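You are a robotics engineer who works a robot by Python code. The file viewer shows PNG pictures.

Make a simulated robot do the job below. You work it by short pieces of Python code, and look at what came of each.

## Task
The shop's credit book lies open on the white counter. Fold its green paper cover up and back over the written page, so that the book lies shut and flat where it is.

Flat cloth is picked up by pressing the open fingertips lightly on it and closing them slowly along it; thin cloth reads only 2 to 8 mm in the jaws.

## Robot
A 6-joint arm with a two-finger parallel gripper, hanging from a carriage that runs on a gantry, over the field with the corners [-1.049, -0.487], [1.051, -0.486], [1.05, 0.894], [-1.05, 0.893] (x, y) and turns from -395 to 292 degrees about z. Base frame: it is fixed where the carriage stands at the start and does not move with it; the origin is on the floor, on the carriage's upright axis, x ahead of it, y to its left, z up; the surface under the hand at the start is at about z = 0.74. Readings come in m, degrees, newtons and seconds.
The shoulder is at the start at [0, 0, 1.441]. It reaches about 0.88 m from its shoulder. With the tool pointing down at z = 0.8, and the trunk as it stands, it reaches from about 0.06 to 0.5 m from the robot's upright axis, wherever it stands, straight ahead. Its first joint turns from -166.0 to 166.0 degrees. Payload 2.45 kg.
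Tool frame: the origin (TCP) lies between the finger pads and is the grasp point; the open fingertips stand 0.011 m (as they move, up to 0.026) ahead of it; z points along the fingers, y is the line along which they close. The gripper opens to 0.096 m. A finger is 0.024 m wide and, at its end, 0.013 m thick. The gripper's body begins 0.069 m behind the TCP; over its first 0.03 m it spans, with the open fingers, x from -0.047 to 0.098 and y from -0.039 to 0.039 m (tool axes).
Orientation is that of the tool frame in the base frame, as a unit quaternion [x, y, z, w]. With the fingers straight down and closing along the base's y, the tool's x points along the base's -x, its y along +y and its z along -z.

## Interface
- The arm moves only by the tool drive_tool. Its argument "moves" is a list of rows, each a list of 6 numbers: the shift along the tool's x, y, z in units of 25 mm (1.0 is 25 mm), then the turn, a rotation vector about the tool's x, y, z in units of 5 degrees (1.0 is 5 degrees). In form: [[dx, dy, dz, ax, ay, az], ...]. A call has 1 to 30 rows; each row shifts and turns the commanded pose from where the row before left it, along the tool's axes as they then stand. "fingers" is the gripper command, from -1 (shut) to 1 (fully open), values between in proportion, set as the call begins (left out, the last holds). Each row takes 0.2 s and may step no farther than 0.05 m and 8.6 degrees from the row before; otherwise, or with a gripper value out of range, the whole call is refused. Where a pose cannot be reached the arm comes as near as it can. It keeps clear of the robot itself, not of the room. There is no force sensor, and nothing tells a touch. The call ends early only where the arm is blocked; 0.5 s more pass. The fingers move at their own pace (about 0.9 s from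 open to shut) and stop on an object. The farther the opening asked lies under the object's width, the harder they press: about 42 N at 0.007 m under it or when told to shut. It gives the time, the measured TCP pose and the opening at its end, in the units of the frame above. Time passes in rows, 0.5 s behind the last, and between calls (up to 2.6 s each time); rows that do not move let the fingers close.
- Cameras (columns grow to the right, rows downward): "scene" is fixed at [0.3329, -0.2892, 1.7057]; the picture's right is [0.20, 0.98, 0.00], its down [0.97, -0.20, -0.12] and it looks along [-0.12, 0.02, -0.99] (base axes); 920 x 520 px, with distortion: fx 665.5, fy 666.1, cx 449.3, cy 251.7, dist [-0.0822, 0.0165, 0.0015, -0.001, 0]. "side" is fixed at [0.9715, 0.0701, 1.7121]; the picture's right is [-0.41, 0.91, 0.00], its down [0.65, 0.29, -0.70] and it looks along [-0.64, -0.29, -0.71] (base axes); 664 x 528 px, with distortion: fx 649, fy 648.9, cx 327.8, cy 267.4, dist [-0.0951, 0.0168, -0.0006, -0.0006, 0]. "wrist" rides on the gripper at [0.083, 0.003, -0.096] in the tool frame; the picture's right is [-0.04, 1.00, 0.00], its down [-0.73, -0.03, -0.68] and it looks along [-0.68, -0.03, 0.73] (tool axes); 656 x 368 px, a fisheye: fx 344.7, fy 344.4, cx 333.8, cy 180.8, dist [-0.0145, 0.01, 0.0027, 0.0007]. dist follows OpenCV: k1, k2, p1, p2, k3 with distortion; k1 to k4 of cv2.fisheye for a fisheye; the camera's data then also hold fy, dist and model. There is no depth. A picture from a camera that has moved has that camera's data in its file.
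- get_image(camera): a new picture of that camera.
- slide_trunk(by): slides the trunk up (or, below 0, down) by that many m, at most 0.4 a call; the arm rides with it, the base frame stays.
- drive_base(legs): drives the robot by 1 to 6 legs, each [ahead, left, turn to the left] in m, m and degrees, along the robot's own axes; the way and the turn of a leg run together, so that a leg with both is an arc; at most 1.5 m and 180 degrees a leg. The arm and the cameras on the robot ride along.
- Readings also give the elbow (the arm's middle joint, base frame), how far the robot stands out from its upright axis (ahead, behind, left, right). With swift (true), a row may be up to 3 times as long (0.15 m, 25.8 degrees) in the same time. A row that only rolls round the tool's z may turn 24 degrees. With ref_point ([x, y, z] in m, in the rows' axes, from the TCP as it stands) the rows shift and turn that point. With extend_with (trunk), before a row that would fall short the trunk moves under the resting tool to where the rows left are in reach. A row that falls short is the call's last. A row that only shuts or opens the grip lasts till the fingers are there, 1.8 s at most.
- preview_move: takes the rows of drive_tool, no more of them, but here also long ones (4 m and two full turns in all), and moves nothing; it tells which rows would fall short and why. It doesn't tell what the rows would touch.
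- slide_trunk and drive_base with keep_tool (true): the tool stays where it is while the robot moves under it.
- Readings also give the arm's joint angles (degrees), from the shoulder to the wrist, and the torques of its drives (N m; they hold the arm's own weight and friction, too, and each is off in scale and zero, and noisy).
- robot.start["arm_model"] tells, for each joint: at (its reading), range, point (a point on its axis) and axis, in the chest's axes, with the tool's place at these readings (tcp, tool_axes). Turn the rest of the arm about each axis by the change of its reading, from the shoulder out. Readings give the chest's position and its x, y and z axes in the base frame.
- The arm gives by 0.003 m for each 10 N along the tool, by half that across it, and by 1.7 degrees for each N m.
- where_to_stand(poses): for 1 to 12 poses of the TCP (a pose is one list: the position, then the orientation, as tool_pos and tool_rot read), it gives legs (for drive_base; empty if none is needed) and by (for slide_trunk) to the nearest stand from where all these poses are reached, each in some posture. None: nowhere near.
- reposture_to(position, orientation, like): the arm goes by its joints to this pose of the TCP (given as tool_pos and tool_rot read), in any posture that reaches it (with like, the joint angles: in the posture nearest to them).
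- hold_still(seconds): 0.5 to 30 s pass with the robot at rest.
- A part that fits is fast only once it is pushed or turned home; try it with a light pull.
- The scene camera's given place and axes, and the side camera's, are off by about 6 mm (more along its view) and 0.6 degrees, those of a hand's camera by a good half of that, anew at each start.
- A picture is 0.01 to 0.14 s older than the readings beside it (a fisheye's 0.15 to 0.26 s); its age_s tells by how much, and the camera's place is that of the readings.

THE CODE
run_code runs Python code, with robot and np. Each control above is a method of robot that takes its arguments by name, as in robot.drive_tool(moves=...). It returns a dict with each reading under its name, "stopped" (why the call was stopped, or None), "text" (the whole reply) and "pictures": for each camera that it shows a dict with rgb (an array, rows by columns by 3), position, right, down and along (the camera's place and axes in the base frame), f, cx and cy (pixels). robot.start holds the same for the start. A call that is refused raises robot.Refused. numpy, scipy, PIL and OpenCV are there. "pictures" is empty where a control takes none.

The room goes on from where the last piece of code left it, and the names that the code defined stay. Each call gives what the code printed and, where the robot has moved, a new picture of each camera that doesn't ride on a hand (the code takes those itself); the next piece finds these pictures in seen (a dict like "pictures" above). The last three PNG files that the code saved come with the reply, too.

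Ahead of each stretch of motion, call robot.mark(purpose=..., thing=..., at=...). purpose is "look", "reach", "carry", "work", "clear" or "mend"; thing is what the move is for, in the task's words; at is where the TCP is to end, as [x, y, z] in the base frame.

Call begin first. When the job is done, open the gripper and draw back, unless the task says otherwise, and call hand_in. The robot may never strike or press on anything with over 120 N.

Request:
begin()

```text
The code runs in /workdir/runs/start0.
clock: 0.0
tool_pos: [0.0689, -0.5231, 1.0164]
tool_rot: [0.0, 1.0, -0.001, 0.0]
width: 0.096
joint angles: [82.5, 34.3, 0.0, 75.3, 0.0, -109.6, -82.5]
joint torques: [-0.6, 19.38, -0.3, 6.69, 0.08, 0.01, 0.01]
elbow: [0.0299, -0.2288, 1.1691]
trunk travel left (down, up): [-0.475, 0.127]
robot x, y, heading: [-0.0008, -0.0002, -0.4]
stands out: [0.294, 0.094, 0.107, 0.593]
chest position: [-0.0007, 0.0, 1.44]
chest axes: [[1.0, 0.0, 0.0], [0.0, 1.0, 0.0], [0.0, 0.0, 1.0]]
at 0 s; pictures: scene, side
```

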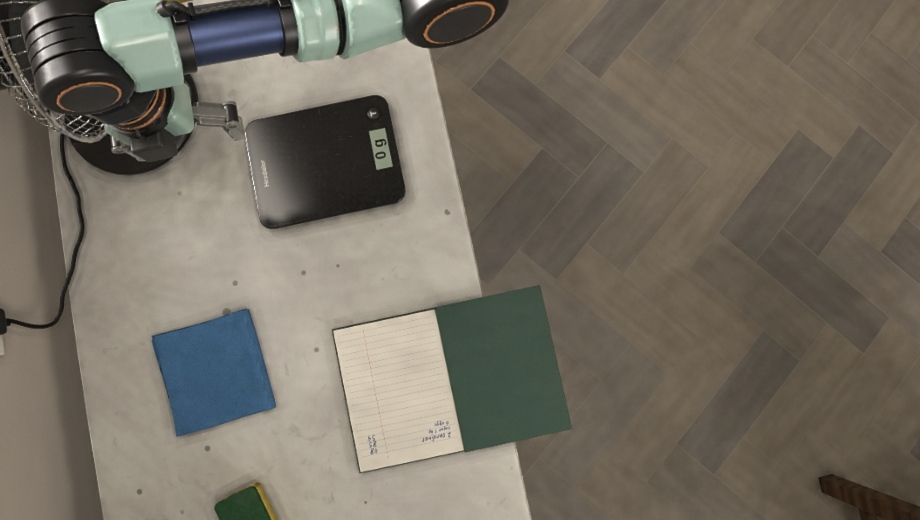

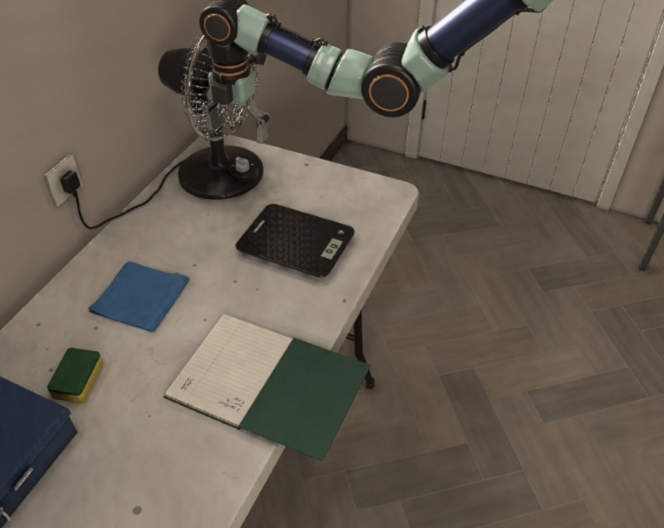

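```python
import json, cv2
from PIL import Image
s=robot.start
for k,v in s.items():
    if k!='pictures': print(k, v)
for c,p in s['pictures'].items():
    print(c,{k:v for k,v in p.items() if k!='rgb'})
P0=s['pictures']
def crop(p,box,scale,name):
    im=Image.fromarray(p['rgb'] if isinstance(p,dict) else p).crop(box)
    im=im.resize((int(im.width*scale),int(im.height*scale)),Image.BICUBIC); im.save(name)
crop(P0['scene'],(310,260,600,490),4,'a.png')
crop(P0['side'],(145,295,395,480),4,'b.png')
w=robot.get_image(camera='wrist')
print(w.keys()); 
print({k:v for k,v in w['pictures']['wrist'].items() if k!='rgb'})
Image.fromarray(w['pictures']['wrist']['rgb']).save('c.png')
```

```text
stopped None
text clock: 0.0
tool_pos: [0.0689, -0.5231, 1.0164]
tool_rot: [0.0, 1.0, -0.001, 0.0]
width: 0.096
joint angles: [82.5, 34.3, 0.0, 75.3, 0.0, -109.6, -82.5]
joint torques: [-0.6, 19.38, -0.3, 6.69, 0.08, 0.01, 0.01]
elbow: [0.0299, -0.2288, 1.1691]
trunk travel left (down, up): [-0.475, 0.127]
robot x, y, heading: [-0.0008, -0.0002, -0.4]
stands out: [0.294, 0.094, 0.107, 0.593]
chest position: [-0.0007, 0.0, 1.44]
chest axes: [[1.0, 0.0, 0.0], [0.0, 1.0, 0.0], [0.0, 0.0, 1.0]]
clock 0.0
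tool_pos [0.0689, -0.5231, 1.0164]
tool_rot [0.0, 1.0, -0.001, 0.0]
width 0.096
joint angles [82.5, 34.3, 0.0, 75.3, 0.0, -109.6, -82.5]
joint torques [-0.6, 19.38, -0.3, 6.69, 0.08, 0.01, 0.01]
elbow [0.0299, -0.2288, 1.1691]
trunk travel left (down, up) [-0.475, 0.127]
robot x, y, heading [-0.0008, -0.0002, -0.4]
stands out [0.294, 0.094, 0.107, 0.593]
chest position [-0.0007, 0.0, 1.44]
chest axes [[1.0, 0.0, 0.0], [0.0, 1.0, 0.0], [0.0, 0.0, 1.0]]
arm_model {'at': [82.53, 34.3, 0.0, 75.31, 0.0, -109.6, -82.52], 'range': [[-164.0, 164.0], [-66.0, 124.0], [0.0, 0.0], [2.0, 147.0], [-164.0, 164.0], [-115.0, 55.0], [-172.0, 172.0]], 'point': [[0.0, 0.0, 0.1009], [0.0, 0.0, 0.0], [0.0078, -0.0593, -0.0877], [0.0299, -0.2276, -0.2719], [0.0434, -0.3306, -0.2736], [0.0687, -0.5237, -0.2042], [0.0687, -0.5237, -0.2742]], 'axis': [[0.0, 0.0, -1.0], [-0.9915, -0.1301, 0.0], [0.0, 0.0, 0.0], [-0.9915, -0.1301, 0.0], [0.1225, -0.934, 0.3355], [-0.9915, -0.1301, 0.0001], [-0.0001, -0.0001, -1.0]], 'slides': [False, False, False, False, False, False, False], 'tcp': [0.0687, -0.5237, -0.4258], 'tool_axes': [[-1.0, 0.0001, 0.0001], [0.0001, 1.0, -0.0001], [-0.0001, -0.0001, -1.0]]}
scene {'position': array([ 0.3329, -0.2892,  1.7057]), 'right': array([0.2006, 0.9797, 0.    ]), 'down': array([ 0.9726, -0.1991, -0.1199]), 'along': array([-0.1174,  0.024 , -0.9928]), 'f': 665.5, 'cx': 449.3, 'cy': 251.7, 'fy': 666.1, 'dist': array([-0.0822,  0.0165,  0.0015, -0.001 ,  0.    ]), 'model': 'radial', 'age_s': 0.045}
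wrist {'position': array([-0.0147, -0.5214,  1.1107]), 'right': array([0.0408, 0.9992, 0.0014]), 'down': array([ 0.7326, -0.0309,  0.6799]), 'along': array([ 0.6795, -0.0267, -0.7333]), 'f': 344.7, 'cx': 333.8, 'cy': 180.8, 'fy': 344.4, 'dist': array([-0.0145,  0.01  ,  0.0027,  0.0007]), 'model': 'fisheye', 'age_s': 0.198}
side {'position': array([0.9715, 0.0701, 1.7121]), 'right': array([-0.4137,  0.9104,  0.    ]), 'down': array([ 0.6462,  0.2936, -0.7044]), 'along': array([-0.6413, -0.2914, -0.7098]), 'f': 649.0, 'cx': 327.8, 'cy': 267.4, 'fy': 648.9, 'dist': array([-0.0951,  0.0168, -0.0006, -0.0006,  0.    ]), 'model': 'radial', 'age_s': 0.039}
dict_keys(['stopped', 'text', 'taken', 'pictures'])
{'position': array([-0.0147, -0.5214,  1.1107]), 'right': array([0.0408, 0.9992, 0.0014]), 'down': array([ 0.7326, -0.0309,  0.6799]), 'along': array([ 0.6795, -0.0267, -0.7333]), 'f': 344.7, 'cx': 333.8, 'cy': 180.8, 'fy': 344.4, 'dist': array([-0.0145,  0.01  ,  0.0027,  0.0007]), 'model': 'fisheye', 'age_s': 0.198}
at 0 s; pictures: a.png, b.png, c.png
```

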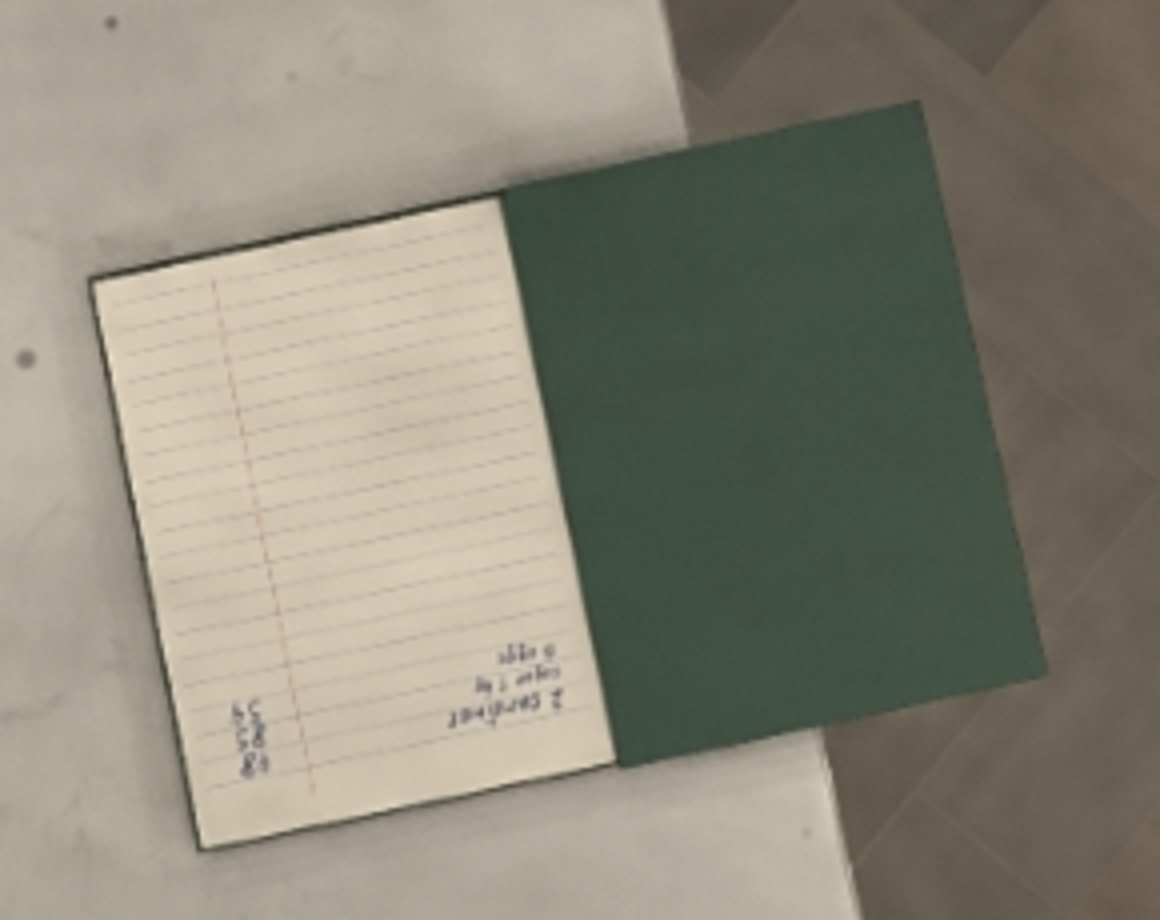

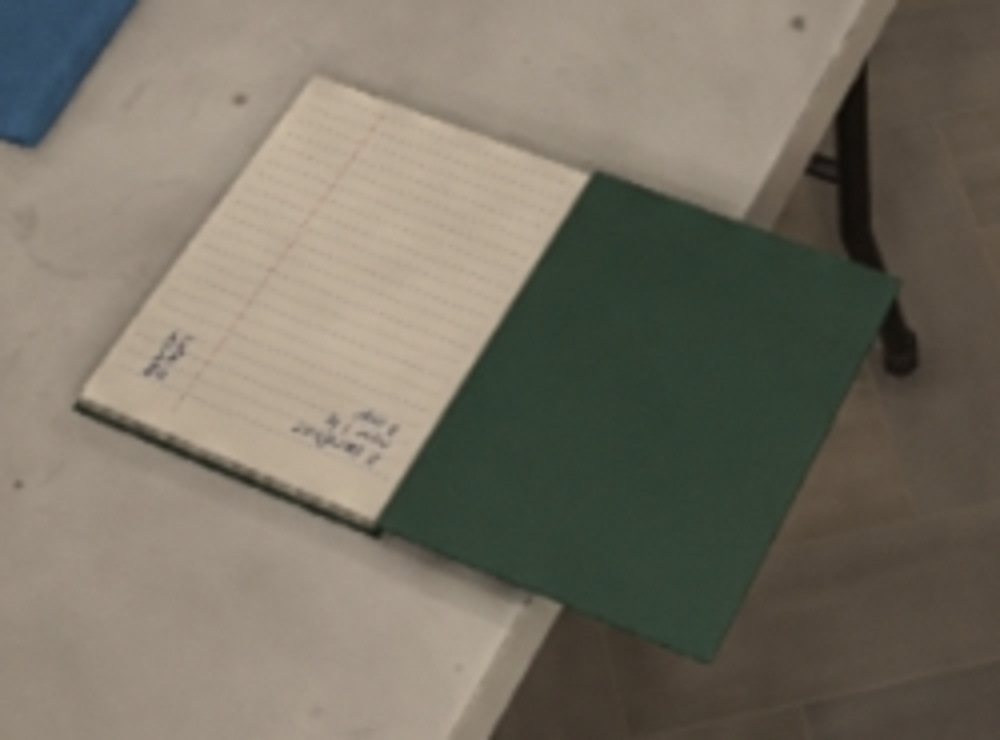

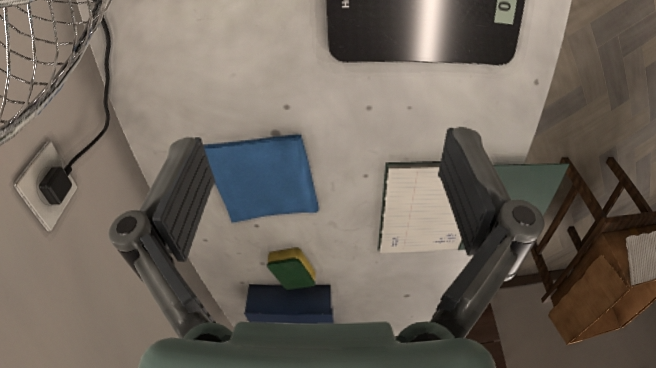

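```python
from scipy.spatial.transform import Rotation as Rot
def K(p): return np.array([[p['f'],0,p['cx']],[0,p['fy'],p['cy']],[0,0,1.]])
def Rm(p): return np.array([p['right'],p['down'],p['along']]).T
def ray(p,uv):
    a=np.array([[uv]],float)
    if p['model']=='fisheye': n=cv2.fisheye.undistortPoints(a,K(p),np.array(p['dist']))[0,0]
    else: n=cv2.undistortPoints(a,K(p),np.array(p['dist']))[0,0]
    d=Rm(p)@np.array([n[0],n[1],1]); return np.array(p['position']),d/np.linalg.norm(d)
def proj(p,X):
    X=np.atleast_2d(np.array(X,float)); Xc=(X-p['position'])@Rm(p)
    if p['model']=='fisheye':
        r=np.hypot(Xc[:,0],Xc[:,1]); th=np.arctan2(r,Xc[:,2]); k=p['dist']
        td=th*(1+k[0]*th**2+k[1]*th**4+k[2]*th**6+k[3]*th**8)
        return np.c_[p['f']*td*Xc[:,0]/r+p['cx'],p['fy']*td*Xc[:,1]/r+p['cy']]
    return cv2.projectPoints(Xc,np.zeros(3),np.zeros(3),K(p),np.array(p['dist']))[0][:,0]
def onz(p,uv,z):
    o,d=ray(p,uv); return o+d*(z-o[2])/d[2]
def tri(obs):
    A=np.zeros((3,3));b=np.zeros(3);rs=[]
    for p,uv in obs:
        o,d=ray(p,uv);M=np.eye(3)-np.outer(d,d);A+=M;b+=M@o;rs.append((o,M))
    X=np.linalg.solve(A,b); return X,[round(float(np.linalg.norm(M@(X-o))),4) for o,M in rs]
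np.set_printoptions(precision=4,suppress=True)
sc,sd=P0['scene'],P0['side']; W0=w['pictures']['wrist']
f1=lambda x,y:(310+(x+.5)/4-.5,260+(y+.5)/4-.5)
f2=lambda x,y:(145+(x+.5)/4-.5,295+(y+.5)/4-.5)
pts={'page far -x':((94,282),(314,76)),'page far +x':((201,846),(80,393)),'spine -x':((503,193),(595,171)),'spine +x':((617,765),(381,525)),
'cover -x':((919,99),(902,281)),'cover +x':((1047,674),(711,662))}
for k,(a,b) in pts.items(): print(k,*tri([(sc,f1(*a)),(sd,f2(*b))]))
print('spot',tri([(sc,f1(25,358)),(sd,f2(239,99))]), tri([(sc,(446.5,212)),(sd,f2(797,22))]))
for uv in [(431,50),(456,170),(481,290),(515,443),(528,515)]: print(onz(sc,uv,0.74))
crop(W0,(360,130,600,290),5,'a.png')
crop(sd,(150,0,420,240),4,'b.png')
crop(sc,(0,0,300,200),4,'c.png')
```

```text
page far -x [ 0.2992 -0.4559  0.7472] [0.0045, 0.0045]
page far +x [ 0.5016 -0.4561  0.7449] [0.0048, 0.0048]
spine -x [ 0.2967 -0.3046  0.7494] [0.0031, 0.0031]
spine +x [ 0.5025 -0.3048  0.7418] [0.0026, 0.0026]
cover -x [ 0.2934 -0.15    0.7454] [0.0026, 0.0026]
cover +x [ 0.5027 -0.1491  0.7436] [0.0032, 0.0032]
spot (array([ 0.3207, -0.4872,  0.7373]), [0.0045, 0.0045]) (array([ 0.161 , -0.26  ,  0.7378]), [0.0023, 0.0023])
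[-0.0914 -0.2309  0.74  ]
[ 0.101  -0.2316  0.74  ]
[ 0.2828 -0.232   0.74  ]
[ 0.5055 -0.2291  0.74  ]
[ 0.6074 -0.2318  0.74  ]
at 0 s; pictures: a.png, b.png, c.png
```

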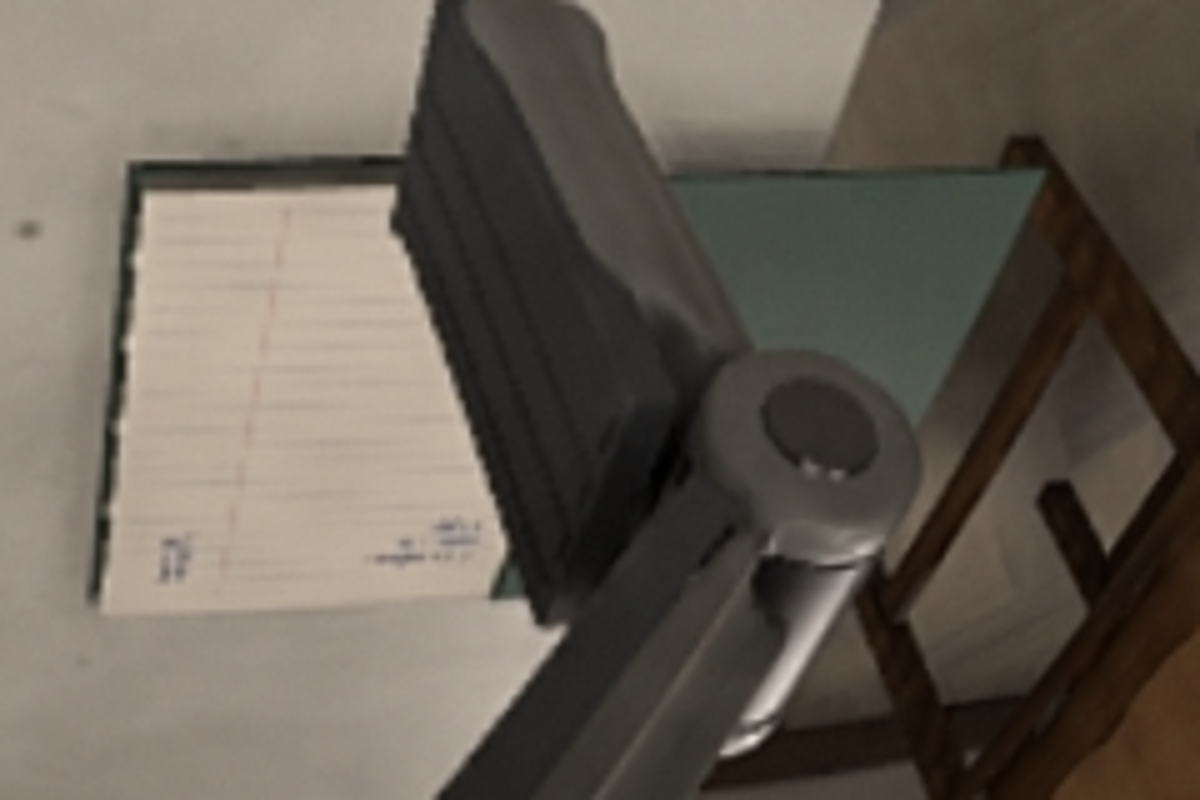

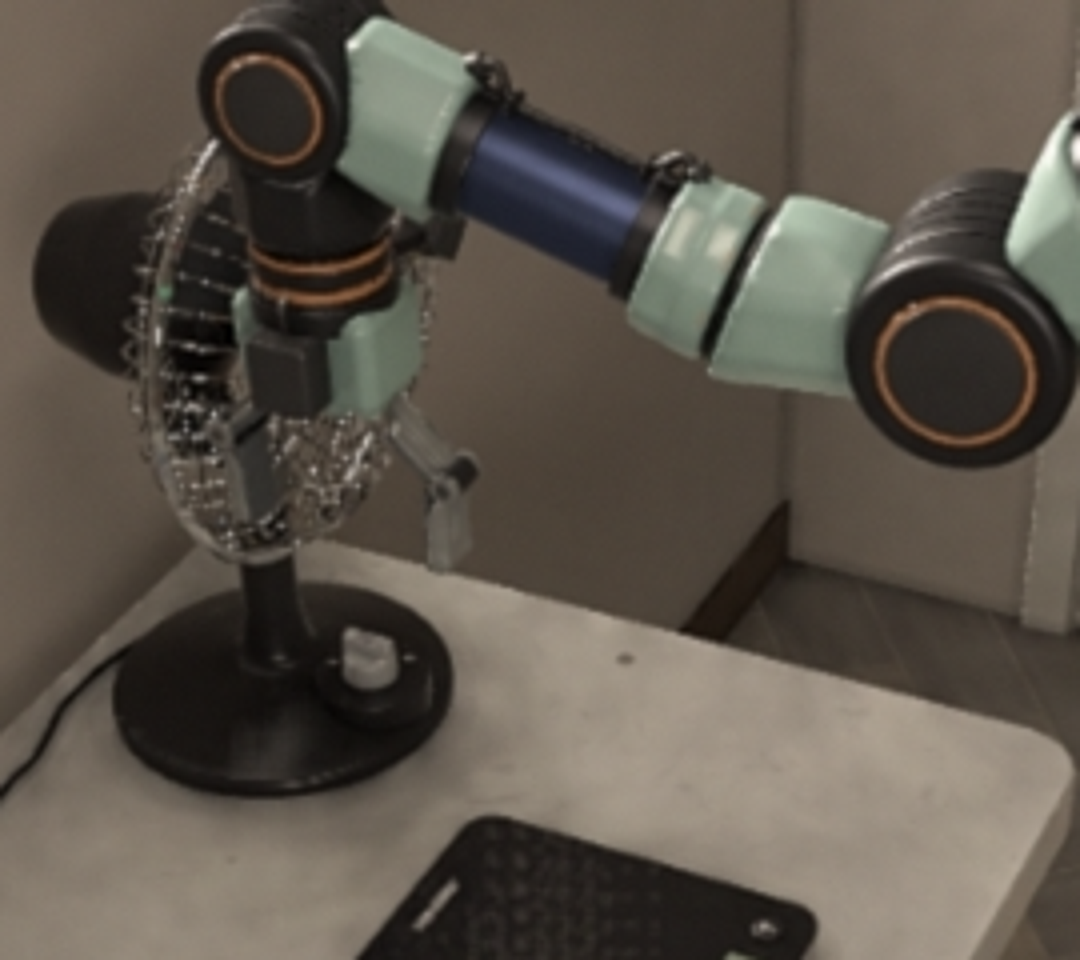

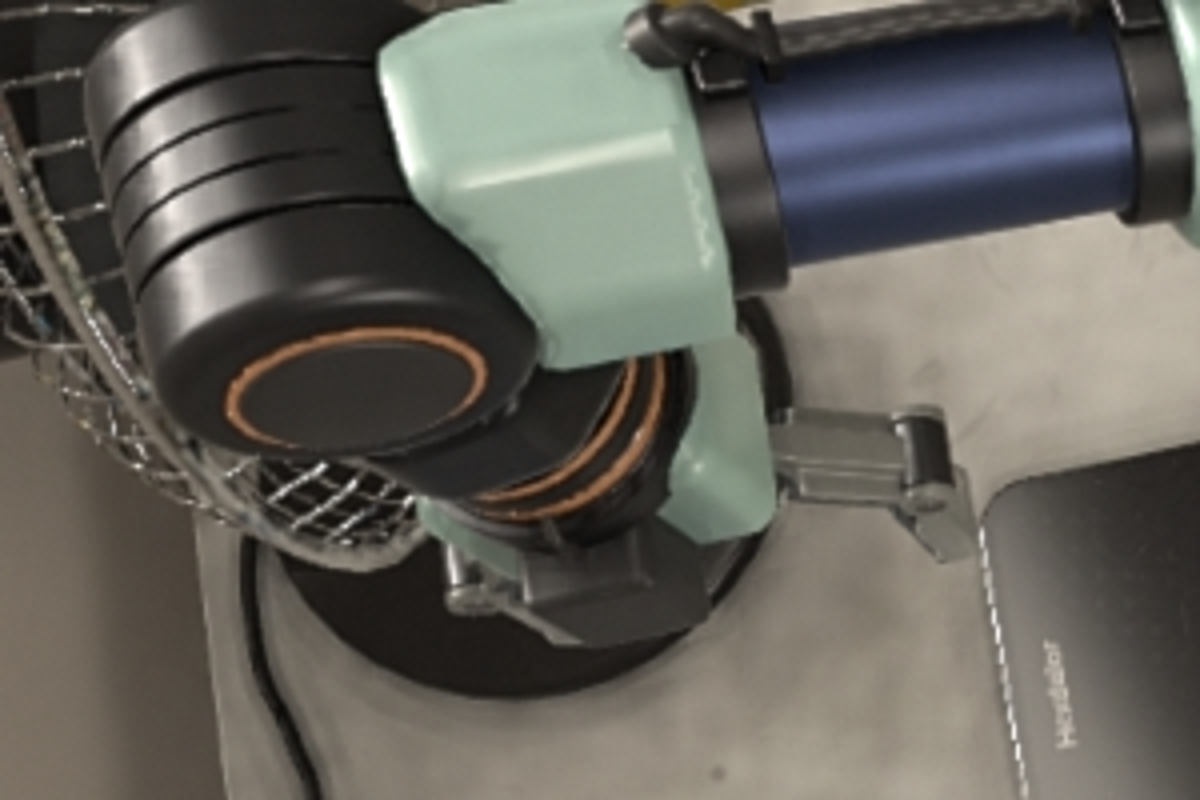

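```python
from scipy.optimize import least_squares
AM=s['arm_model']; idx=[0,1,3,4,5,6]
at=np.array(AM['at'])[idx]; rng=np.array(AM['range'])[idx]; PT=np.array(AM['point'])[idx]; AX=np.array(AM['axis'])[idx]
AX=AX/np.linalg.norm(AX,axis=1)[:,None]
T0=np.array(AM['tcp']); R0=Rot.from_matrix(np.array(AM['tool_axes']).T).as_matrix()
def fk(q):
    R=np.eye(3);t=np.zeros(3);js=[]
    for i in range(6):
        js.append(R@PT[i]+t)
        Ri=Rot.from_rotvec(AX[i]*np.radians(q[i]-at[i])).as_matrix()
        t=t+R@(PT[i]-Ri@PT[i]); R=R@Ri
    return R@T0+t,R@R0,js
def ik(p,R,q0):
    def f(q):
        pp,RR,_=fk(q); return np.r_[(pp-p)*100,Rot.from_matrix(RR@R.T).as_rotvec()*20]
    r=least_squares(f,np.clip(q0,rng[:,0]+.01,rng[:,1]-.01),bounds=(rng[:,0],rng[:,1]),max_nfev=40); return r.x,np.linalg.norm(r.fun)
e=lambda a:np.array([0,np.cos(np.radians(a)),np.sin(np.radians(a))])
def Rphi(a):
    z=-e(a);x=np.array([-1.,0,0]);return np.array([x,np.cross(z,x),z]).T
H=np.array([0.40,-0.305,0.747]);L=0.155
key=[(H+0.2*e(5),20)]+[(H+L*e(t),f) for t,f in [(0,20),(30,40),(60,65),(90,90),(120,110),(150,125),(172,135)]]+[(H+0.19*e(168),135)]
# quick closed-form screen
l1=np.linalg.norm(PT[2]-PT[1]); l2=np.linalg.norm(PT[4]-PT[2]); print(l1,l2)
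def quick(S):
    out=[]
    for p,f in key:
        Wc=p+0.2216*e(f)-S; D=np.linalg.norm(Wc); r=np.hypot(*Wc[:2])
        if D>l1+l2-0.002: return None
        el=np.degrees(np.arccos((D*D-l1*l1-l2*l2)/(2*l1*l2)))
        a=np.arctan2(r,-Wc[2])-np.arccos((D*D+l1*l1-l2*l2)/(2*D*l1))
        u=np.r_[Wc[:2]/r,0]; E=l1*(np.sin(a)*u+np.cos(a)*np.array([0,0,-1]))
        fa=(Wc-E)/l2; b=np.degrees(np.arccos(fa@-e(f)))
        out.append((el,b,(E+S)[2],r))
    return np.array(out)
res=[]
for bx in np.arange(-0.1,0.31,0.05):
  for by in np.arange(-0.45,0.01,0.05):
    for h in np.arange(1.1,1.45,0.05):
        o=quick(np.array([bx,by,h]))
        if o is None: continue
        if o[:,0].min()>25 and o[:,0].max()<135 and o[:,1].max()<110 and o[:,1].min()>20 and o[:,2].min()>0.88:
            res.append((bx,by,h,o[:,0].min(),o[:,0].max(),o[:,1].min(),o[:,1].max(),o[:,2].min()))
for r in res: print(np.round(r,2))
```

```text
0.35584460091450026 0.3062089809264255
at 0 s; pictures: none, as the robot has not moved
```

```python
for S in [(0,-0.3,1.3),(0,-0.3,1.2),(0.1,-0.3,1.3),(0.1,-0.4,1.3),(0,-0.4,1.2),(-0.05,-0.3,1.15),(0.2,-0.45,1.3)]:
    o=quick(np.array(S)); print(S); print(None if o is None else np.round(o.T,2))
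```

```text
(0, -0.3, 1.3)
None
(0, -0.3, 1.2)
None
(0.1, -0.3, 1.3)
None
(0.1, -0.4, 1.3)
None
(0, -0.4, 1.2)
None
(-0.05, -0.3, 1.15)
None
(0.2, -0.45, 1.3)
None
at 0 s; pictures: none, as the robot has not moved
```

```python
def Rtool(phi,psi=0):
    z=-e(phi)*np.cos(np.radians(psi))+np.array([1.,0,0])*np.sin(np.radians(psi))
    y=np.array([0,np.sin(np.radians(phi)),-np.cos(np.radians(phi))]); return np.array([np.cross(y,z),y,z]).T
def keys(f0,f1_,psi):
    k=[(H+0.195*e(3),f0)]+[(H+L*e(t),np.interp(t,[0,90,172],[f0,90,f1_])) for t in (0,30,60,90,120,150,172)]+[(H+0.18*e(170),f1_)]
    return [(p,Rtool(f,psi)) for p,f in k]
def quick(S,ks):
    out=[]
    for p,R in ks:
        Wc=p-0.2216*R[:,2]-S; D=np.linalg.norm(Wc); r=np.hypot(*Wc[:2])
        if D>l1+l2-0.002 or D<0.2: return None
        el=np.degrees(np.arccos((D*D-l1*l1-l2*l2)/(2*l1*l2)))
        a=np.arctan2(r,-Wc[2])-np.arccos((D*D+l1*l1-l2*l2)/(2*D*l1))
        u=np.r_[Wc[:2]/r,0]; E=l1*(np.sin(a)*u+np.cos(a)*np.array([0,0,-1]))
        fa=(Wc-E)/l2; b=np.degrees(np.arccos(fa@R[:,2]))
        out.append((el,b,(E+S)[2],r))
    return np.array(out)
for f0,fe,psi in [(20,135,0),(30,125,0),(30,120,0),(35,115,0),(20,130,20),(25,125,20),(25,120,30),(20,130,35),(30,120,15)]:
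    ks=keys(f0,fe,psi);res=[]
    for bx in np.arange(-0.15,0.31,0.05):
      for by in np.arange(-0.4,0.01,0.05):
        for h in np.arange(1.05,1.45,0.04):
            o=quick(np.array([bx,by,h]),ks)
            if o is None: continue
            m=min((o[:,0].min()-15)/1.5,142-o[:,0].max(),115-o[:,1].max(),o[:,1].min()-10,(o[:,2].min()-0.85)*300,(o[:,3].min()-0.1)*200)
            res.append((m,bx,by,h,o[:,0].min(),o[:,0].max(),o[:,1].min(),o[:,1].max(),o[:,2].min()))
    res.sort(reverse=True); print(f0,fe,psi)
    for r in res[:3]: print('  ',np.round(r,2))
    g=[r for r in res if r[0]>4]
    if g: print('  near',np.round(min(g,key=lambda r:np.hypot(r[1],r[2])),2))
```

```text
20 135 0
   [ -0.58   0.3   -0.2    1.41  14.13 122.58  95.94 115.1    1.06]
   [ -2.36   0.2   -0.2    1.37  22.34 119.91 101.73 117.36   1.01]
   [ -3.85   0.25  -0.2    1.37  32.37 125.37 105.64 118.85   1.01]
30 125 0
   [  7.33   0.2   -0.2    1.41  27.85 113.63  93.23 107.67   1.05]
   [  6.44   0.25  -0.2    1.41  36.5  118.76  96.51 108.56   1.06]
   [  2.97   0.1   -0.2    1.37  19.46 105.61  90.92 111.47   1.01]
  near [  7.33   0.2   -0.2    1.41  27.85 113.63  93.23 107.67   1.05]
30 120 0
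   [  8.52   0.2   -0.2    1.41  27.85 113.63  93.34 106.48   1.05]
   [  7.26   0.25  -0.2    1.41  36.5  118.76  96.5  107.74   1.06]
   [  7.06   0.25  -0.15   1.41  28.3  115.89  89.64 107.94   1.05]
  near [  4.27   0.1   -0.2    1.37  22.78 105.61  93.   110.73   1.01]
35 115 0
   [  9.73   0.2   -0.2    1.41  38.92 113.63  92.05 105.27   1.05]
   [  9.37   0.2   -0.15   1.41  31.05 111.24  87.17 105.63   1.05]
   [  9.3    0.25  -0.2    1.41  45.76 118.76  94.7  105.7    1.06]
  near [  4.34   0.1   -0.2    1.37  34.74 105.61  92.82 110.66   1.01]
20 130 20
   [ 11.36   0.15  -0.2    1.37  32.05 120.79  83.78 102.88   1.01]
   [ 10.4    0.    -0.2    1.29  33.4  109.28  93.45 104.6    0.94]
   [ 10.31   0.05  -0.2    1.33  30.47 113.21  91.61 101.6    0.97]
  near [  4.04   0.    -0.15   1.25  23.75 112.59  93.81 110.96   0.9 ]
25 125 20
   [ 14.18   0.05  -0.2    1.33  39.83 113.21  91.52 100.82   0.97]
   [ 12.92   0.15  -0.2    1.37  41.62 120.79  83.   102.08   1.01]
   [ 11.98   0.1   -0.2    1.37  32.97 114.86  84.06  96.86   1.01]
  near [  4.04   0.    -0.15   1.25  34.56 112.83  92.41 110.96   0.9 ]
25 120 30
   [ 21.46   0.05  -0.2    1.33  47.19 116.26  78.19  92.29   0.97]
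   [ 20.65   0.    -0.2    1.29  51.12 113.61  84.97  94.35   0.93]
   [ 17.86   0.1   -0.15   1.33  47.43 120.75  71.42  96.56   0.97]
  near [ 11.17   0.    -0.1    1.25  31.76 116.51  76.93 101.22   0.89]
20 130 35
   [ 20.48   0.    -0.2    1.29  45.72 115.05  78.57  90.8    0.93]
   [ 19.51   0.05  -0.2    1.29  54.24 122.49  78.51  95.39   0.93]
   [ 18.83   0.05  -0.2    1.33  43.24 117.    71.1   91.56   0.97]
  near [  9.93   0.05  -0.1    1.25  29.9  125.57  72.38 103.22   0.89]
30 120 15
   [ 15.19   0.1   -0.2    1.37  38.74 113.24  89.8   99.81   1.01]
   [ 12.77   0.15  -0.2    1.37  47.15 119.64  89.06 102.23   1.01]
   [ 11.8    0.15  -0.25   1.37  35.13 122.09  92.57 103.2    1.01]
  near [  6.82   0.    -0.15   1.29  25.61 105.94  88.49 108.18   0.94]
at 0 s; pictures: none, as the robot has not moved
```

```python
from scipy.spatial.transform import Slerp
def rows_from(p,R,poses):
    rows=[]
    for p2,R2 in poses:
        d=R.T@(p2-p); rv=Rot.from_matrix(R.T@R2).as_rotvec(degrees=True)
        assert np.linalg.norm(d)<0.0499 and np.linalg.norm(rv)<8.55,(len(rows),np.linalg.norm(d),np.linalg.norm(rv))
        rows.append([float(v) for v in np.r_[d/0.025,rv/5]]); p,R=p2,R2
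    return rows
def pose(r): return np.array(r['tool_pos']),Rot.from_quat(r['tool_rot']).as_matrix()
def ease(n,a=2.5):
    v=np.minimum(1,np.minimum((np.arange(n)+.7)/a,(n-np.arange(n)-.3)/a)); return np.cumsum(v)/v.sum()
def line(p,R,p2,R2,n,a=2.5):
    sl=Slerp([0,1],Rot.from_matrix([R,R2])); return [(p+(p2-p)*u,sl(min(u,1)).as_matrix()) for u in ease(n,a)]
def sim(poses,S,q,show=True,head=0):
    Rh=Rot.from_euler('z',head,degrees=True).as_matrix()
    for p,R in poses:
        q,er=ik(Rh.T@(p-S),Rh.T@R,q); js=fk(q)[2]
        if show: print(np.round(p,3),np.round(q),round(er,3),'elbow',np.round(Rh@js[2]+S,2))
    return q
PSI=18;F0=28;FE=124
p,R=pose(s); A=np.array([0.39,-0.105,0.89]); RA=Rtool(F0,PSI)
reach=line(p,R,A,RA,15)
q=sim(reach,np.array([0,0,1.44]),at.copy())
print('base'); 
for u in (.25,.5,.75,1): q=sim([(A,RA)],np.array([0.02*u,-0.2*u,1.44]),q)
print('fold')
S1=np.array([0.02,-0.2,1.31]); Hh=np.array([0.395,-0.305,0.747])
fold=[(A-[0,0,.13],RA)]+[(Hh+0.152*e(t),Rtool(np.interp(t,[5,90,165],[F0,88,FE]),PSI)) for t in range(5,170,10)]+[(Hh+0.18*e(170),Rtool(FE,PSI))]
q=sim(fold,S1,q)
rows=rows_from(p,R,reach)
print(robot.preview_move(moves=rows)['text'])
print(robot.where_to_stand(poses=[[float(v) for v in np.r_[a,Rot.from_matrix(b).as_quat()]] for a,b in fold[::2]])['text'])
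```

```text
[ 0.076 -0.514  1.014] [  82.   32.   80.    0. -110.  -82.] 0.0 elbow [ 0.03 -0.22  1.16]
[ 0.093 -0.492  1.007] [  79.   26.   88.    0. -109.  -80.] 0.0 elbow [ 0.03 -0.19  1.14]
[ 0.118 -0.46   0.997] [  76.   19.   97.    0. -106.  -77.] 0.0 elbow [ 0.04 -0.14  1.12]
[ 0.142 -0.427  0.987] [  71.   11.  105.   -1. -102.  -74.] 0.0 elbow [ 0.03 -0.1   1.1 ]
[ 0.167 -0.395  0.978] [ 66.   5. 111.  -3. -96. -69.] 0.0 elbow [ 0.03 -0.06  1.09]
[ 0.192 -0.363  0.968] [ 59.  -2. 114.  -6. -89. -64.] 0.0 elbow [ 0.01 -0.02  1.09]
[ 0.217 -0.33   0.958] [ 51.  -7. 116. -11. -82. -56.] 0.0 elbow [-0.    0.    1.08]
[ 0.242 -0.298  0.948] [ 41. -11. 116. -18. -76. -47.] 0.0 elbow [-0.02  0.02  1.09]
[ 0.267 -0.266  0.939] [ 31. -13. 114. -26. -72. -35.] 0.0 elbow [-0.04  0.02  1.09]
[ 0.292 -0.233  0.929] [ 20. -14. 111. -36. -70. -23.] 0.0 elbow [-0.05  0.02  1.09]
[ 0.316 -0.201  0.919] [  9. -12. 105. -45. -71. -10.] 0.0 elbow [-0.04  0.01  1.09]
[ 0.341 -0.168  0.909] [ -0.  -9.  98. -53. -74.   0.] 0.0 elbow [-0.02 -0.    1.08]
[ 0.366 -0.136  0.899] [ -8.  -5.  88. -59. -77.   9.] 0.0 elbow [0.01 0.   1.08]
[ 0.383 -0.114  0.893] [-12.  -1.  81. -63. -79.  15.] 0.0 elbow [0.03 0.01 1.09]
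[ 0.39  -0.105  0.89 ] [-14.   1.  77. -65. -79.  17.] 0.0 elbow [0.04 0.01 1.09]
base
[ 0.39  -0.105  0.89 ] [-22.   3.  75. -64. -87.  21.] 0.0 elbow [ 0.05 -0.03  1.09]
[ 0.39  -0.105  0.89 ] [-30.   6.  72. -62. -93.  25.] 0.0 elbow [ 0.07 -0.06  1.09]
[ 0.39  -0.105  0.89 ] [-37.  10.  66. -60. -98.  30.] 0.0 elbow [ 0.09 -0.09  1.1 ]
[ 0.39  -0.105  0.89 ] [ -43.   16.   58.  -57. -102.   35.] 0.0 elbow [ 0.12 -0.11  1.11]
fold
[ 0.39  -0.105  0.76 ] [ -43.   16.   58.  -57. -102.   35.] 0.0 elbow [ 0.12 -0.11  0.98]
[ 0.395 -0.154  0.76 ] [-37.  10.  66. -60. -98.  30.] 0.0 elbow [ 0.1  -0.14  0.97]
[ 0.395 -0.158  0.786] [-35.   6.  81. -56. -99.  22.] 0.0 elbow [ 0.08 -0.16  0.96]
[ 0.395 -0.167  0.811] [ -32.    3.   93.  -51. -100.   16.] 0.0 elbow [ 0.07 -0.17  0.96]
[ 0.395 -0.18   0.834] [ -27.    1.  103.  -45. -100.   11.] 0.0 elbow [ 0.06 -0.18  0.96]
[ 0.395 -0.198  0.854] [ -21.   -1.  112.  -38. -101.    5.] 0.0 elbow [ 0.05 -0.19  0.96]
[ 0.395 -0.218  0.872] [ -14.   -1.  118.  -30. -102.   -0.] 0.0 elbow [ 0.05 -0.19  0.96]
[ 0.395 -0.241  0.885] [  -6.   -1.  123.  -21. -103.   -6.] 0.0 elbow [ 0.05 -0.2   0.96]
[ 0.395 -0.266  0.894] [   4.    0.  125.  -11. -105.  -11.] 0.0 elbow [ 0.06 -0.2   0.96]
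[ 0.395 -0.292  0.898] [  13.    2.  124.   -1. -108.  -15.] 0.0 elbow [ 0.07 -0.21  0.96]
[ 0.395 -0.318  0.898] [  21.    4.  122.    7. -109.  -18.] 0.0 elbow [ 0.08 -0.22  0.96]
[ 0.395 -0.344  0.894] [  28.    6.  118.   14. -110.  -21.] 0.0 elbow [ 0.09 -0.24  0.96]
[ 0.395 -0.369  0.885] [  34.    9.  112.   19. -110.  -24.] 0.0 elbow [ 0.1  -0.25  0.97]
[ 0.395 -0.392  0.872] [  39.   11.  106.   24. -110.  -27.] 0.0 elbow [ 0.1  -0.27  0.97]
[ 0.395 -0.412  0.854] [  43.   14.   97.   28. -109.  -30.] 0.0 elbow [ 0.11 -0.28  0.98]
[ 0.395 -0.43   0.834] [  46.   17.   88.   31. -107.  -33.] 0.0 elbow [ 0.12 -0.3   0.98]
[ 0.395 -0.443  0.811] [  48.   20.   78.   34. -105.  -37.] 0.0 elbow [ 0.12 -0.32  0.99]
[ 0.395 -0.452  0.786] [  50.   24.   65.   36. -102.  -41.] 0.0 elbow [ 0.13 -0.34  1.  ]
[ 0.395 -0.482  0.778] [ 53.  29.  55.  35. -99. -46.] 0.0 elbow [ 0.14 -0.36  1.02]
every row is in reach
legs: [[0.15, -0.225, 0.0]]
by: -0.1
at 0 s; pictures: scene, side
```

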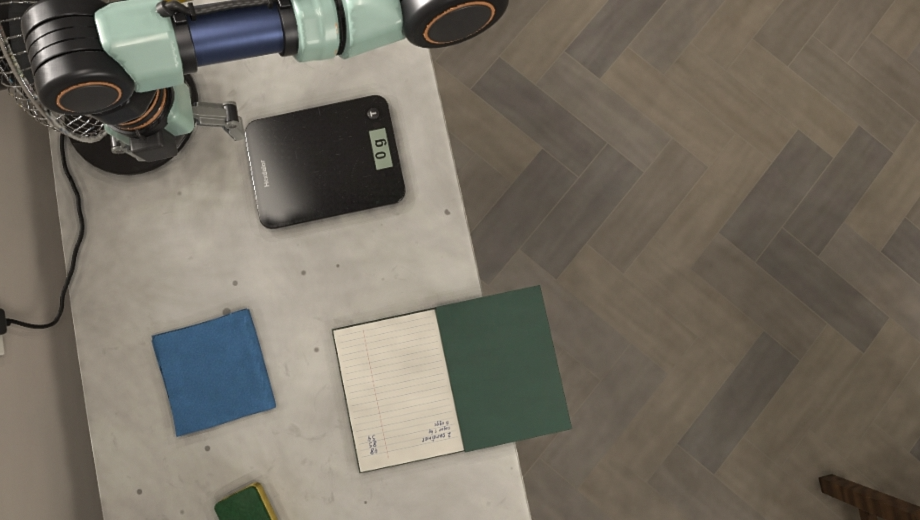

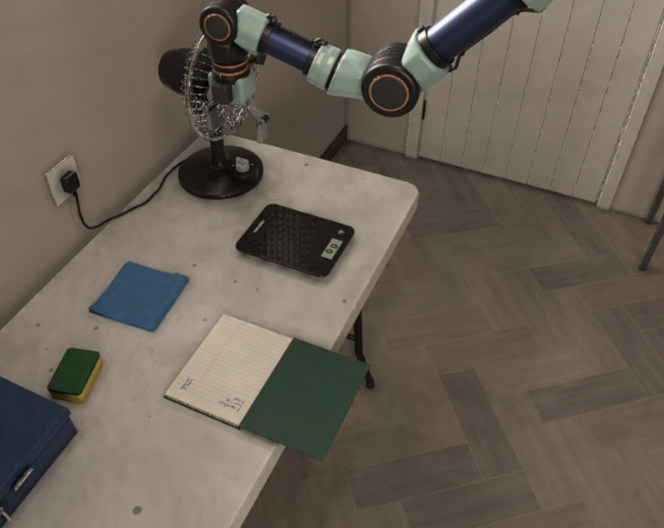

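```python
PSI=20
A=np.array([0.39,-0.105,0.87]); RA=Rtool(F0,PSI)
reach=line(p,R,A,RA,15)
rows=rows_from(p,R,reach)
pv=robot.preview_move(moves=rows)['text']; print(pv)
assert 'every row' in pv
robot.mark(purpose='reach',thing='green paper cover',at=[0.39,-0.105,0.76])
r=robot.drive_tool(moves=rows,fingers=-0.25); print(r['text'])
W1=robot.get_image(camera='wrist')['pictures']['wrist']
crop(W1,(0,0,656,368),2,'a.png')
```

```text
every row is in reach
clock: 3.5
tool_pos: [0.3901, -0.105, 0.869]
tool_rot: [-0.09, 0.844, -0.507, 0.148]
width: 0.0363
joint angles: [-14.0, 1.0, 0.0, 72.7, -66.4, -75.5, 21.6]
joint torques: [-0.02, 9.11, 0.23, 6.75, -1.1, -0.13, -0.06]
elbow: [0.0379, 0.0086, 1.0853]
joints allow a turn about the tool's z of: [150.0, -190.0]
trunk travel left (down, up): [-0.475, 0.127]
robot x, y, heading: [-0.0008, -0.0002, -0.4]
stands out: [0.411, 0.094, 0.139, 0.145]
chest position: [-0.0007, 0.0, 1.44]
chest axes: [[1.0, 0.0, 0.0], [0.0, 1.0, 0.0], [0.0, 0.0, 1.0]]
at 4 s; pictures: scene, side, a.png
```

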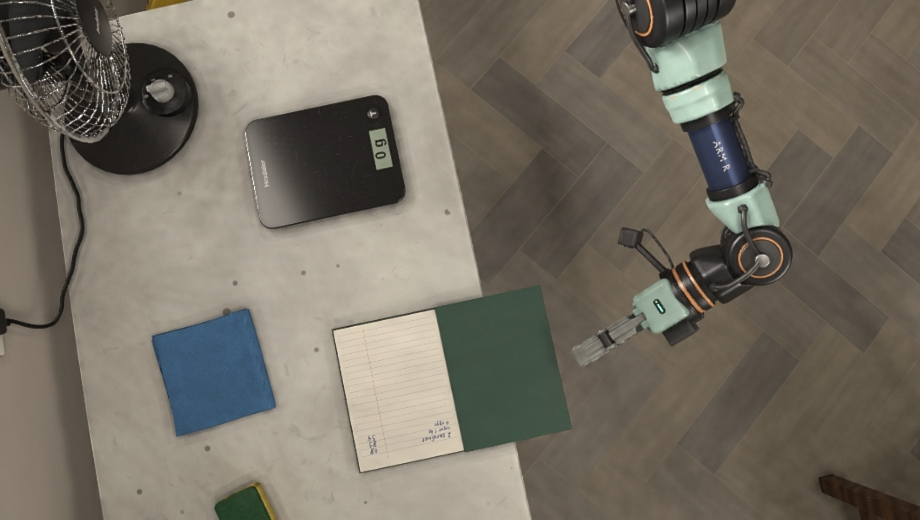

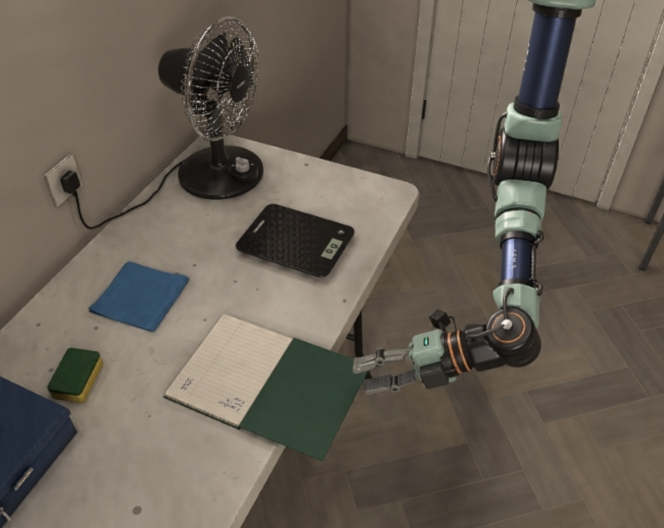

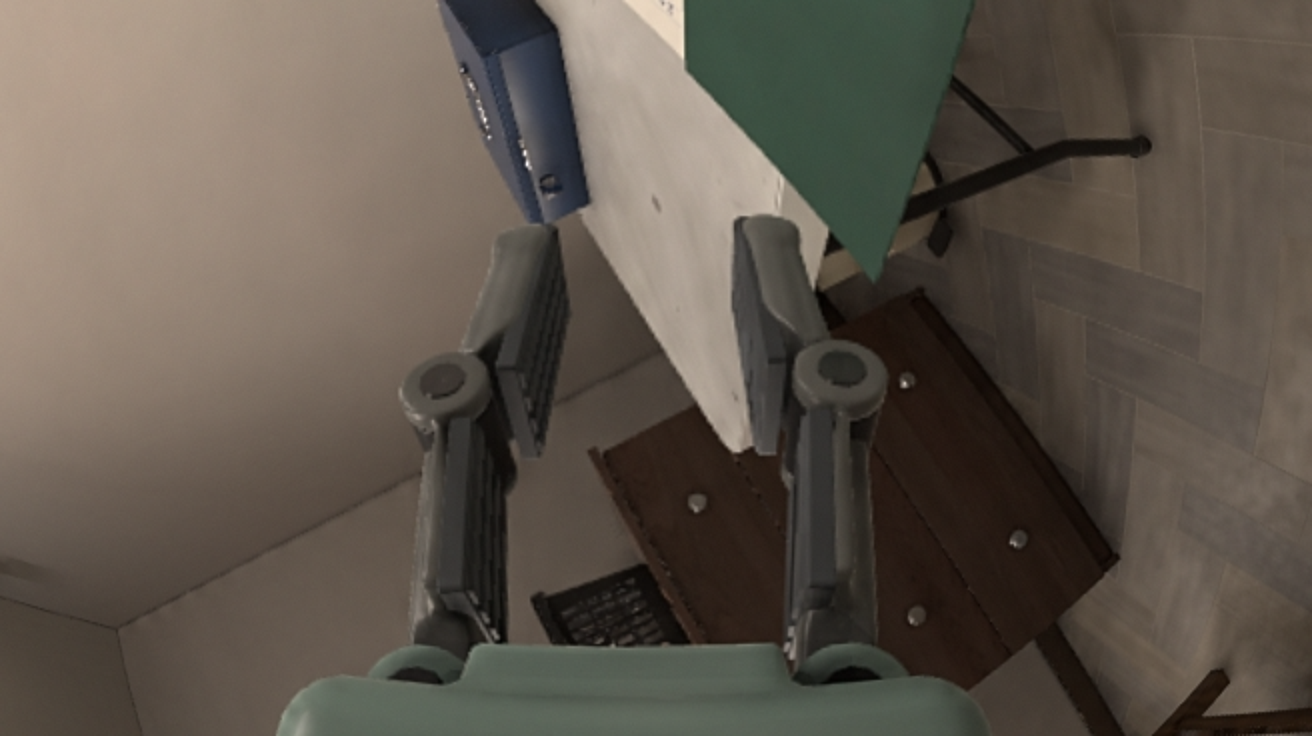

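```python
r1=r; S1p={k:dict(v) for k,v in seen.items()}
f3=lambda x,y:((x+.5)/2-.5,(y+.5)/2-.5)
fw0=lambda x,y:(360+(x+.5)/5-.5,130+(y+.5)/5-.5)
print('cover +x',tri([(sc,f1(1047,674)),(sd,f2(711,662)),(W1,f3(874,283))]),onz(W1,f3(874,283),0.745))
print('spine +x',tri([(sc,f1(617,765)),(sd,f2(381,525)),(W1,f3(686,69)),(W0,fw0(492,598))]),tri([(W1,f3(686,69)),(W0,fw0(492,598))]))
print('cover -x',tri([(sc,f1(919,99)),(sd,f2(902,281)),(W0,fw0(1046,168))]),onz(W0,fw0(1046,168),0.745))
def fingerpts(p,R,g,tip=0.025):
    return [p+R@np.array([x,sg*y,tip]) for sg in (-1,1) for y in (g/2,g/2+0.013) for x in (-.012,.012)]
def overlay(pic,X,box,scale,name):
    im=np.array(Image.fromarray(pic['rgb']).crop(box).resize((int((box[2]-box[0])*scale),int((box[3]-box[1])*scale)),Image.BICUBIC))
    for u,v in proj(pic,X): cv2.circle(im,(int(round((u-box[0]+.5)*scale-.5)),int(round((v-box[1]+.5)*scale-.5))),2,(255,0,0),-1)
    Image.fromarray(im).save(name)
p,R=pose(r); X=fingerpts(p,R,r['width'])+[p]
overlay(seen['scene'],X,(540,290,680,400),7,'a.png'); overlay(seen['side'],X,(330,320,470,420),7,'b.png'); overlay(W1,X,(180,60,480,260),4,'c.png')
```

```text
cover +x (array([ 0.5052, -0.1476,  0.7534]), [0.0057, 0.0042, 0.0038]) [ 0.5247 -0.1526  0.745 ]
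spine +x (array([ 0.5057, -0.304 ,  0.7507]), [0.0062, 0.0021, 0.0049, 0.0034]) (array([ 0.5106, -0.3059,  0.7498]), [0.0027, 0.0027])
cover -x (array([ 0.2955, -0.1505,  0.749 ]), [0.0039, 0.002, 0.0021]) [ 0.301  -0.1471  0.745 ]
at 4 s; pictures: a.png, b.png, c.png
```

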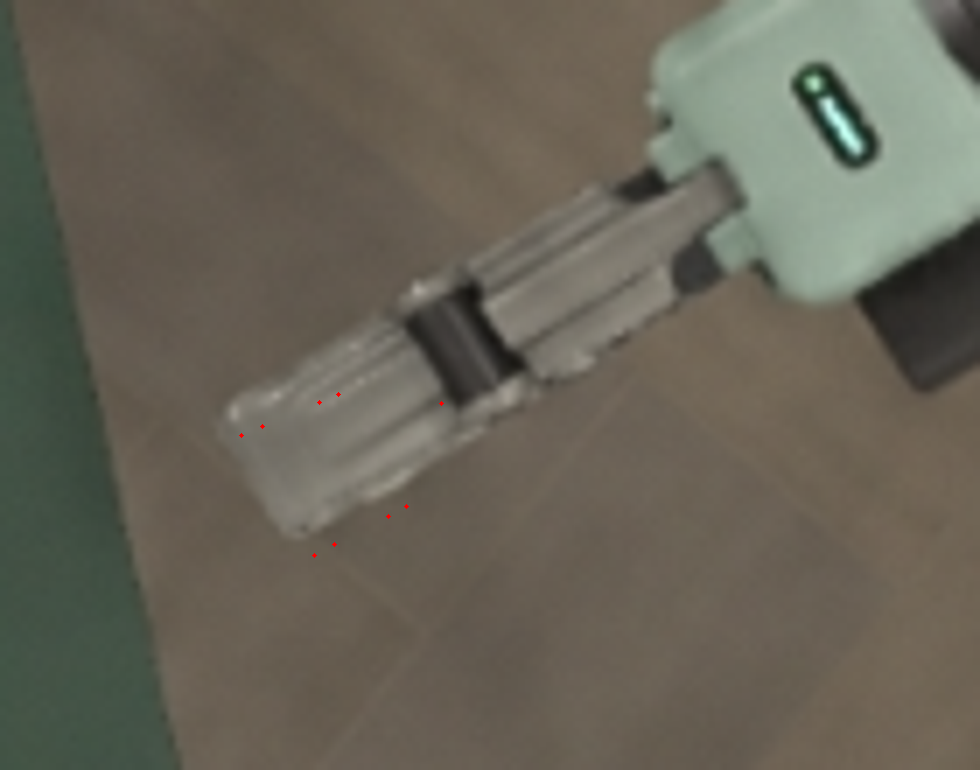

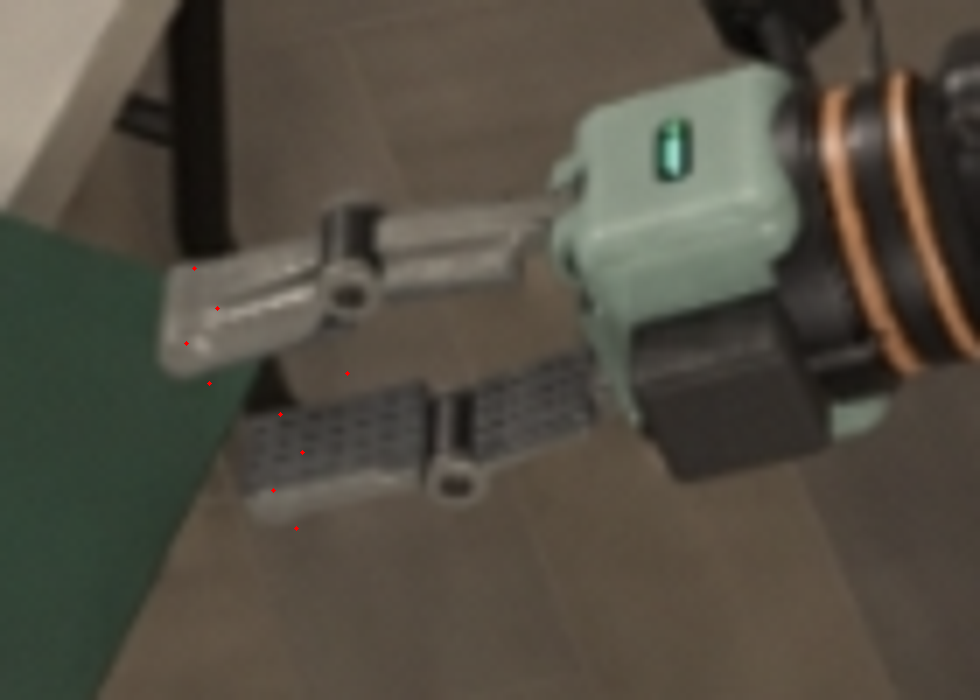

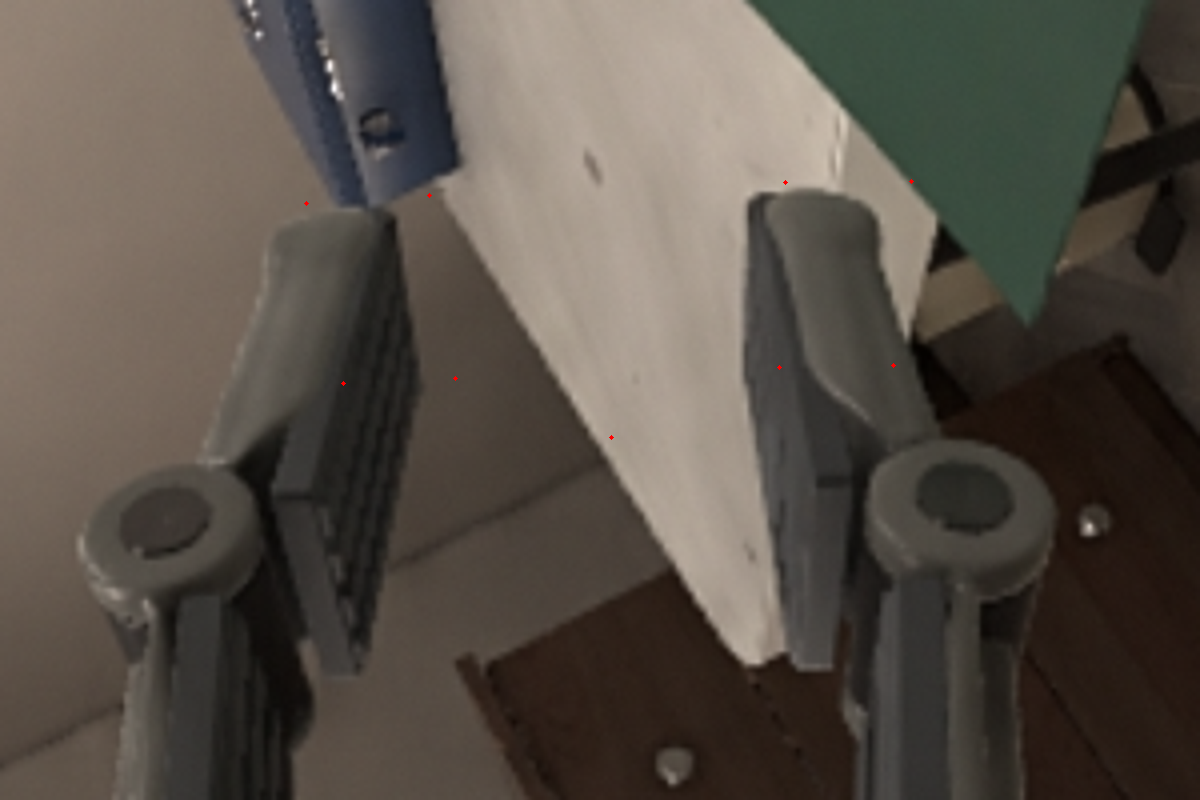

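```python
robot.mark(purpose='reach',thing='green paper cover',at=[0.39,-0.105,0.76])
r=robot.drive_base(legs=[[0.03,-0.2,0]],keep_tool=True); print(r['text'])
p,R=pose(r)
if r['stopped'] is None and np.linalg.norm(p-A)<0.008:
    r=robot.slide_trunk(by=float(0.762-p[2])); print(r['text'])
W2=robot.get_image(camera='wrist')['pictures']['wrist']
crop(W2,(0,0,656,368),2,'a.png')
```

```text
clock: 7.9
tool_pos: [0.3911, -0.1077, 0.8687]
tool_rot: [-0.09, 0.845, -0.506, 0.149]
width: 0.0363
joint angles: [-44.3, 14.7, 0.0, 55.0, -57.4, -99.1, 38.5]
joint torques: [-0.22, 12.75, -0.18, 5.23, -0.9, -0.5, -0.07]
elbow: [0.1176, -0.1122, 1.1079]
trunk travel left (down, up): [-0.475, 0.127]
robot x, y, heading: [0.0299, -0.2014, 0.3]
stands out: [0.381, 0.097, 0.335, 0.123]
chest position: [0.0294, -0.1992, 1.4411]
chest axes: [[1.0, -0.0015, 0.0001], [0.0015, 1.0, -0.0002], [-0.0001, 0.0002, 1.0]]
clock: 9.8
tool_pos: [0.39, -0.1075, 0.764]
tool_rot: [-0.089, 0.845, -0.506, 0.148]
width: 0.0363
joint angles: [-44.3, 14.6, 0.0, 55.4, -57.4, -99.2, 38.3]
joint torques: [-0.27, 12.98, -0.31, 5.59, -1.05, -0.48, -0.02]
elbow: [0.1176, -0.1137, 1.0017]
trunk travel left (down, up): [-0.368, 0.234]
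robot x, y, heading: [0.0298, -0.2012, 0.3]
stands out: [0.38, 0.097, 0.335, 0.123]
chest position: [0.0303, -0.2, 1.3349]
chest axes: [[1.0, -0.0014, 0.0], [0.0014, 1.0, 0.0], [0.0, 0.0, 1.0]]
at 10 s; pictures: scene, side, a.png
```

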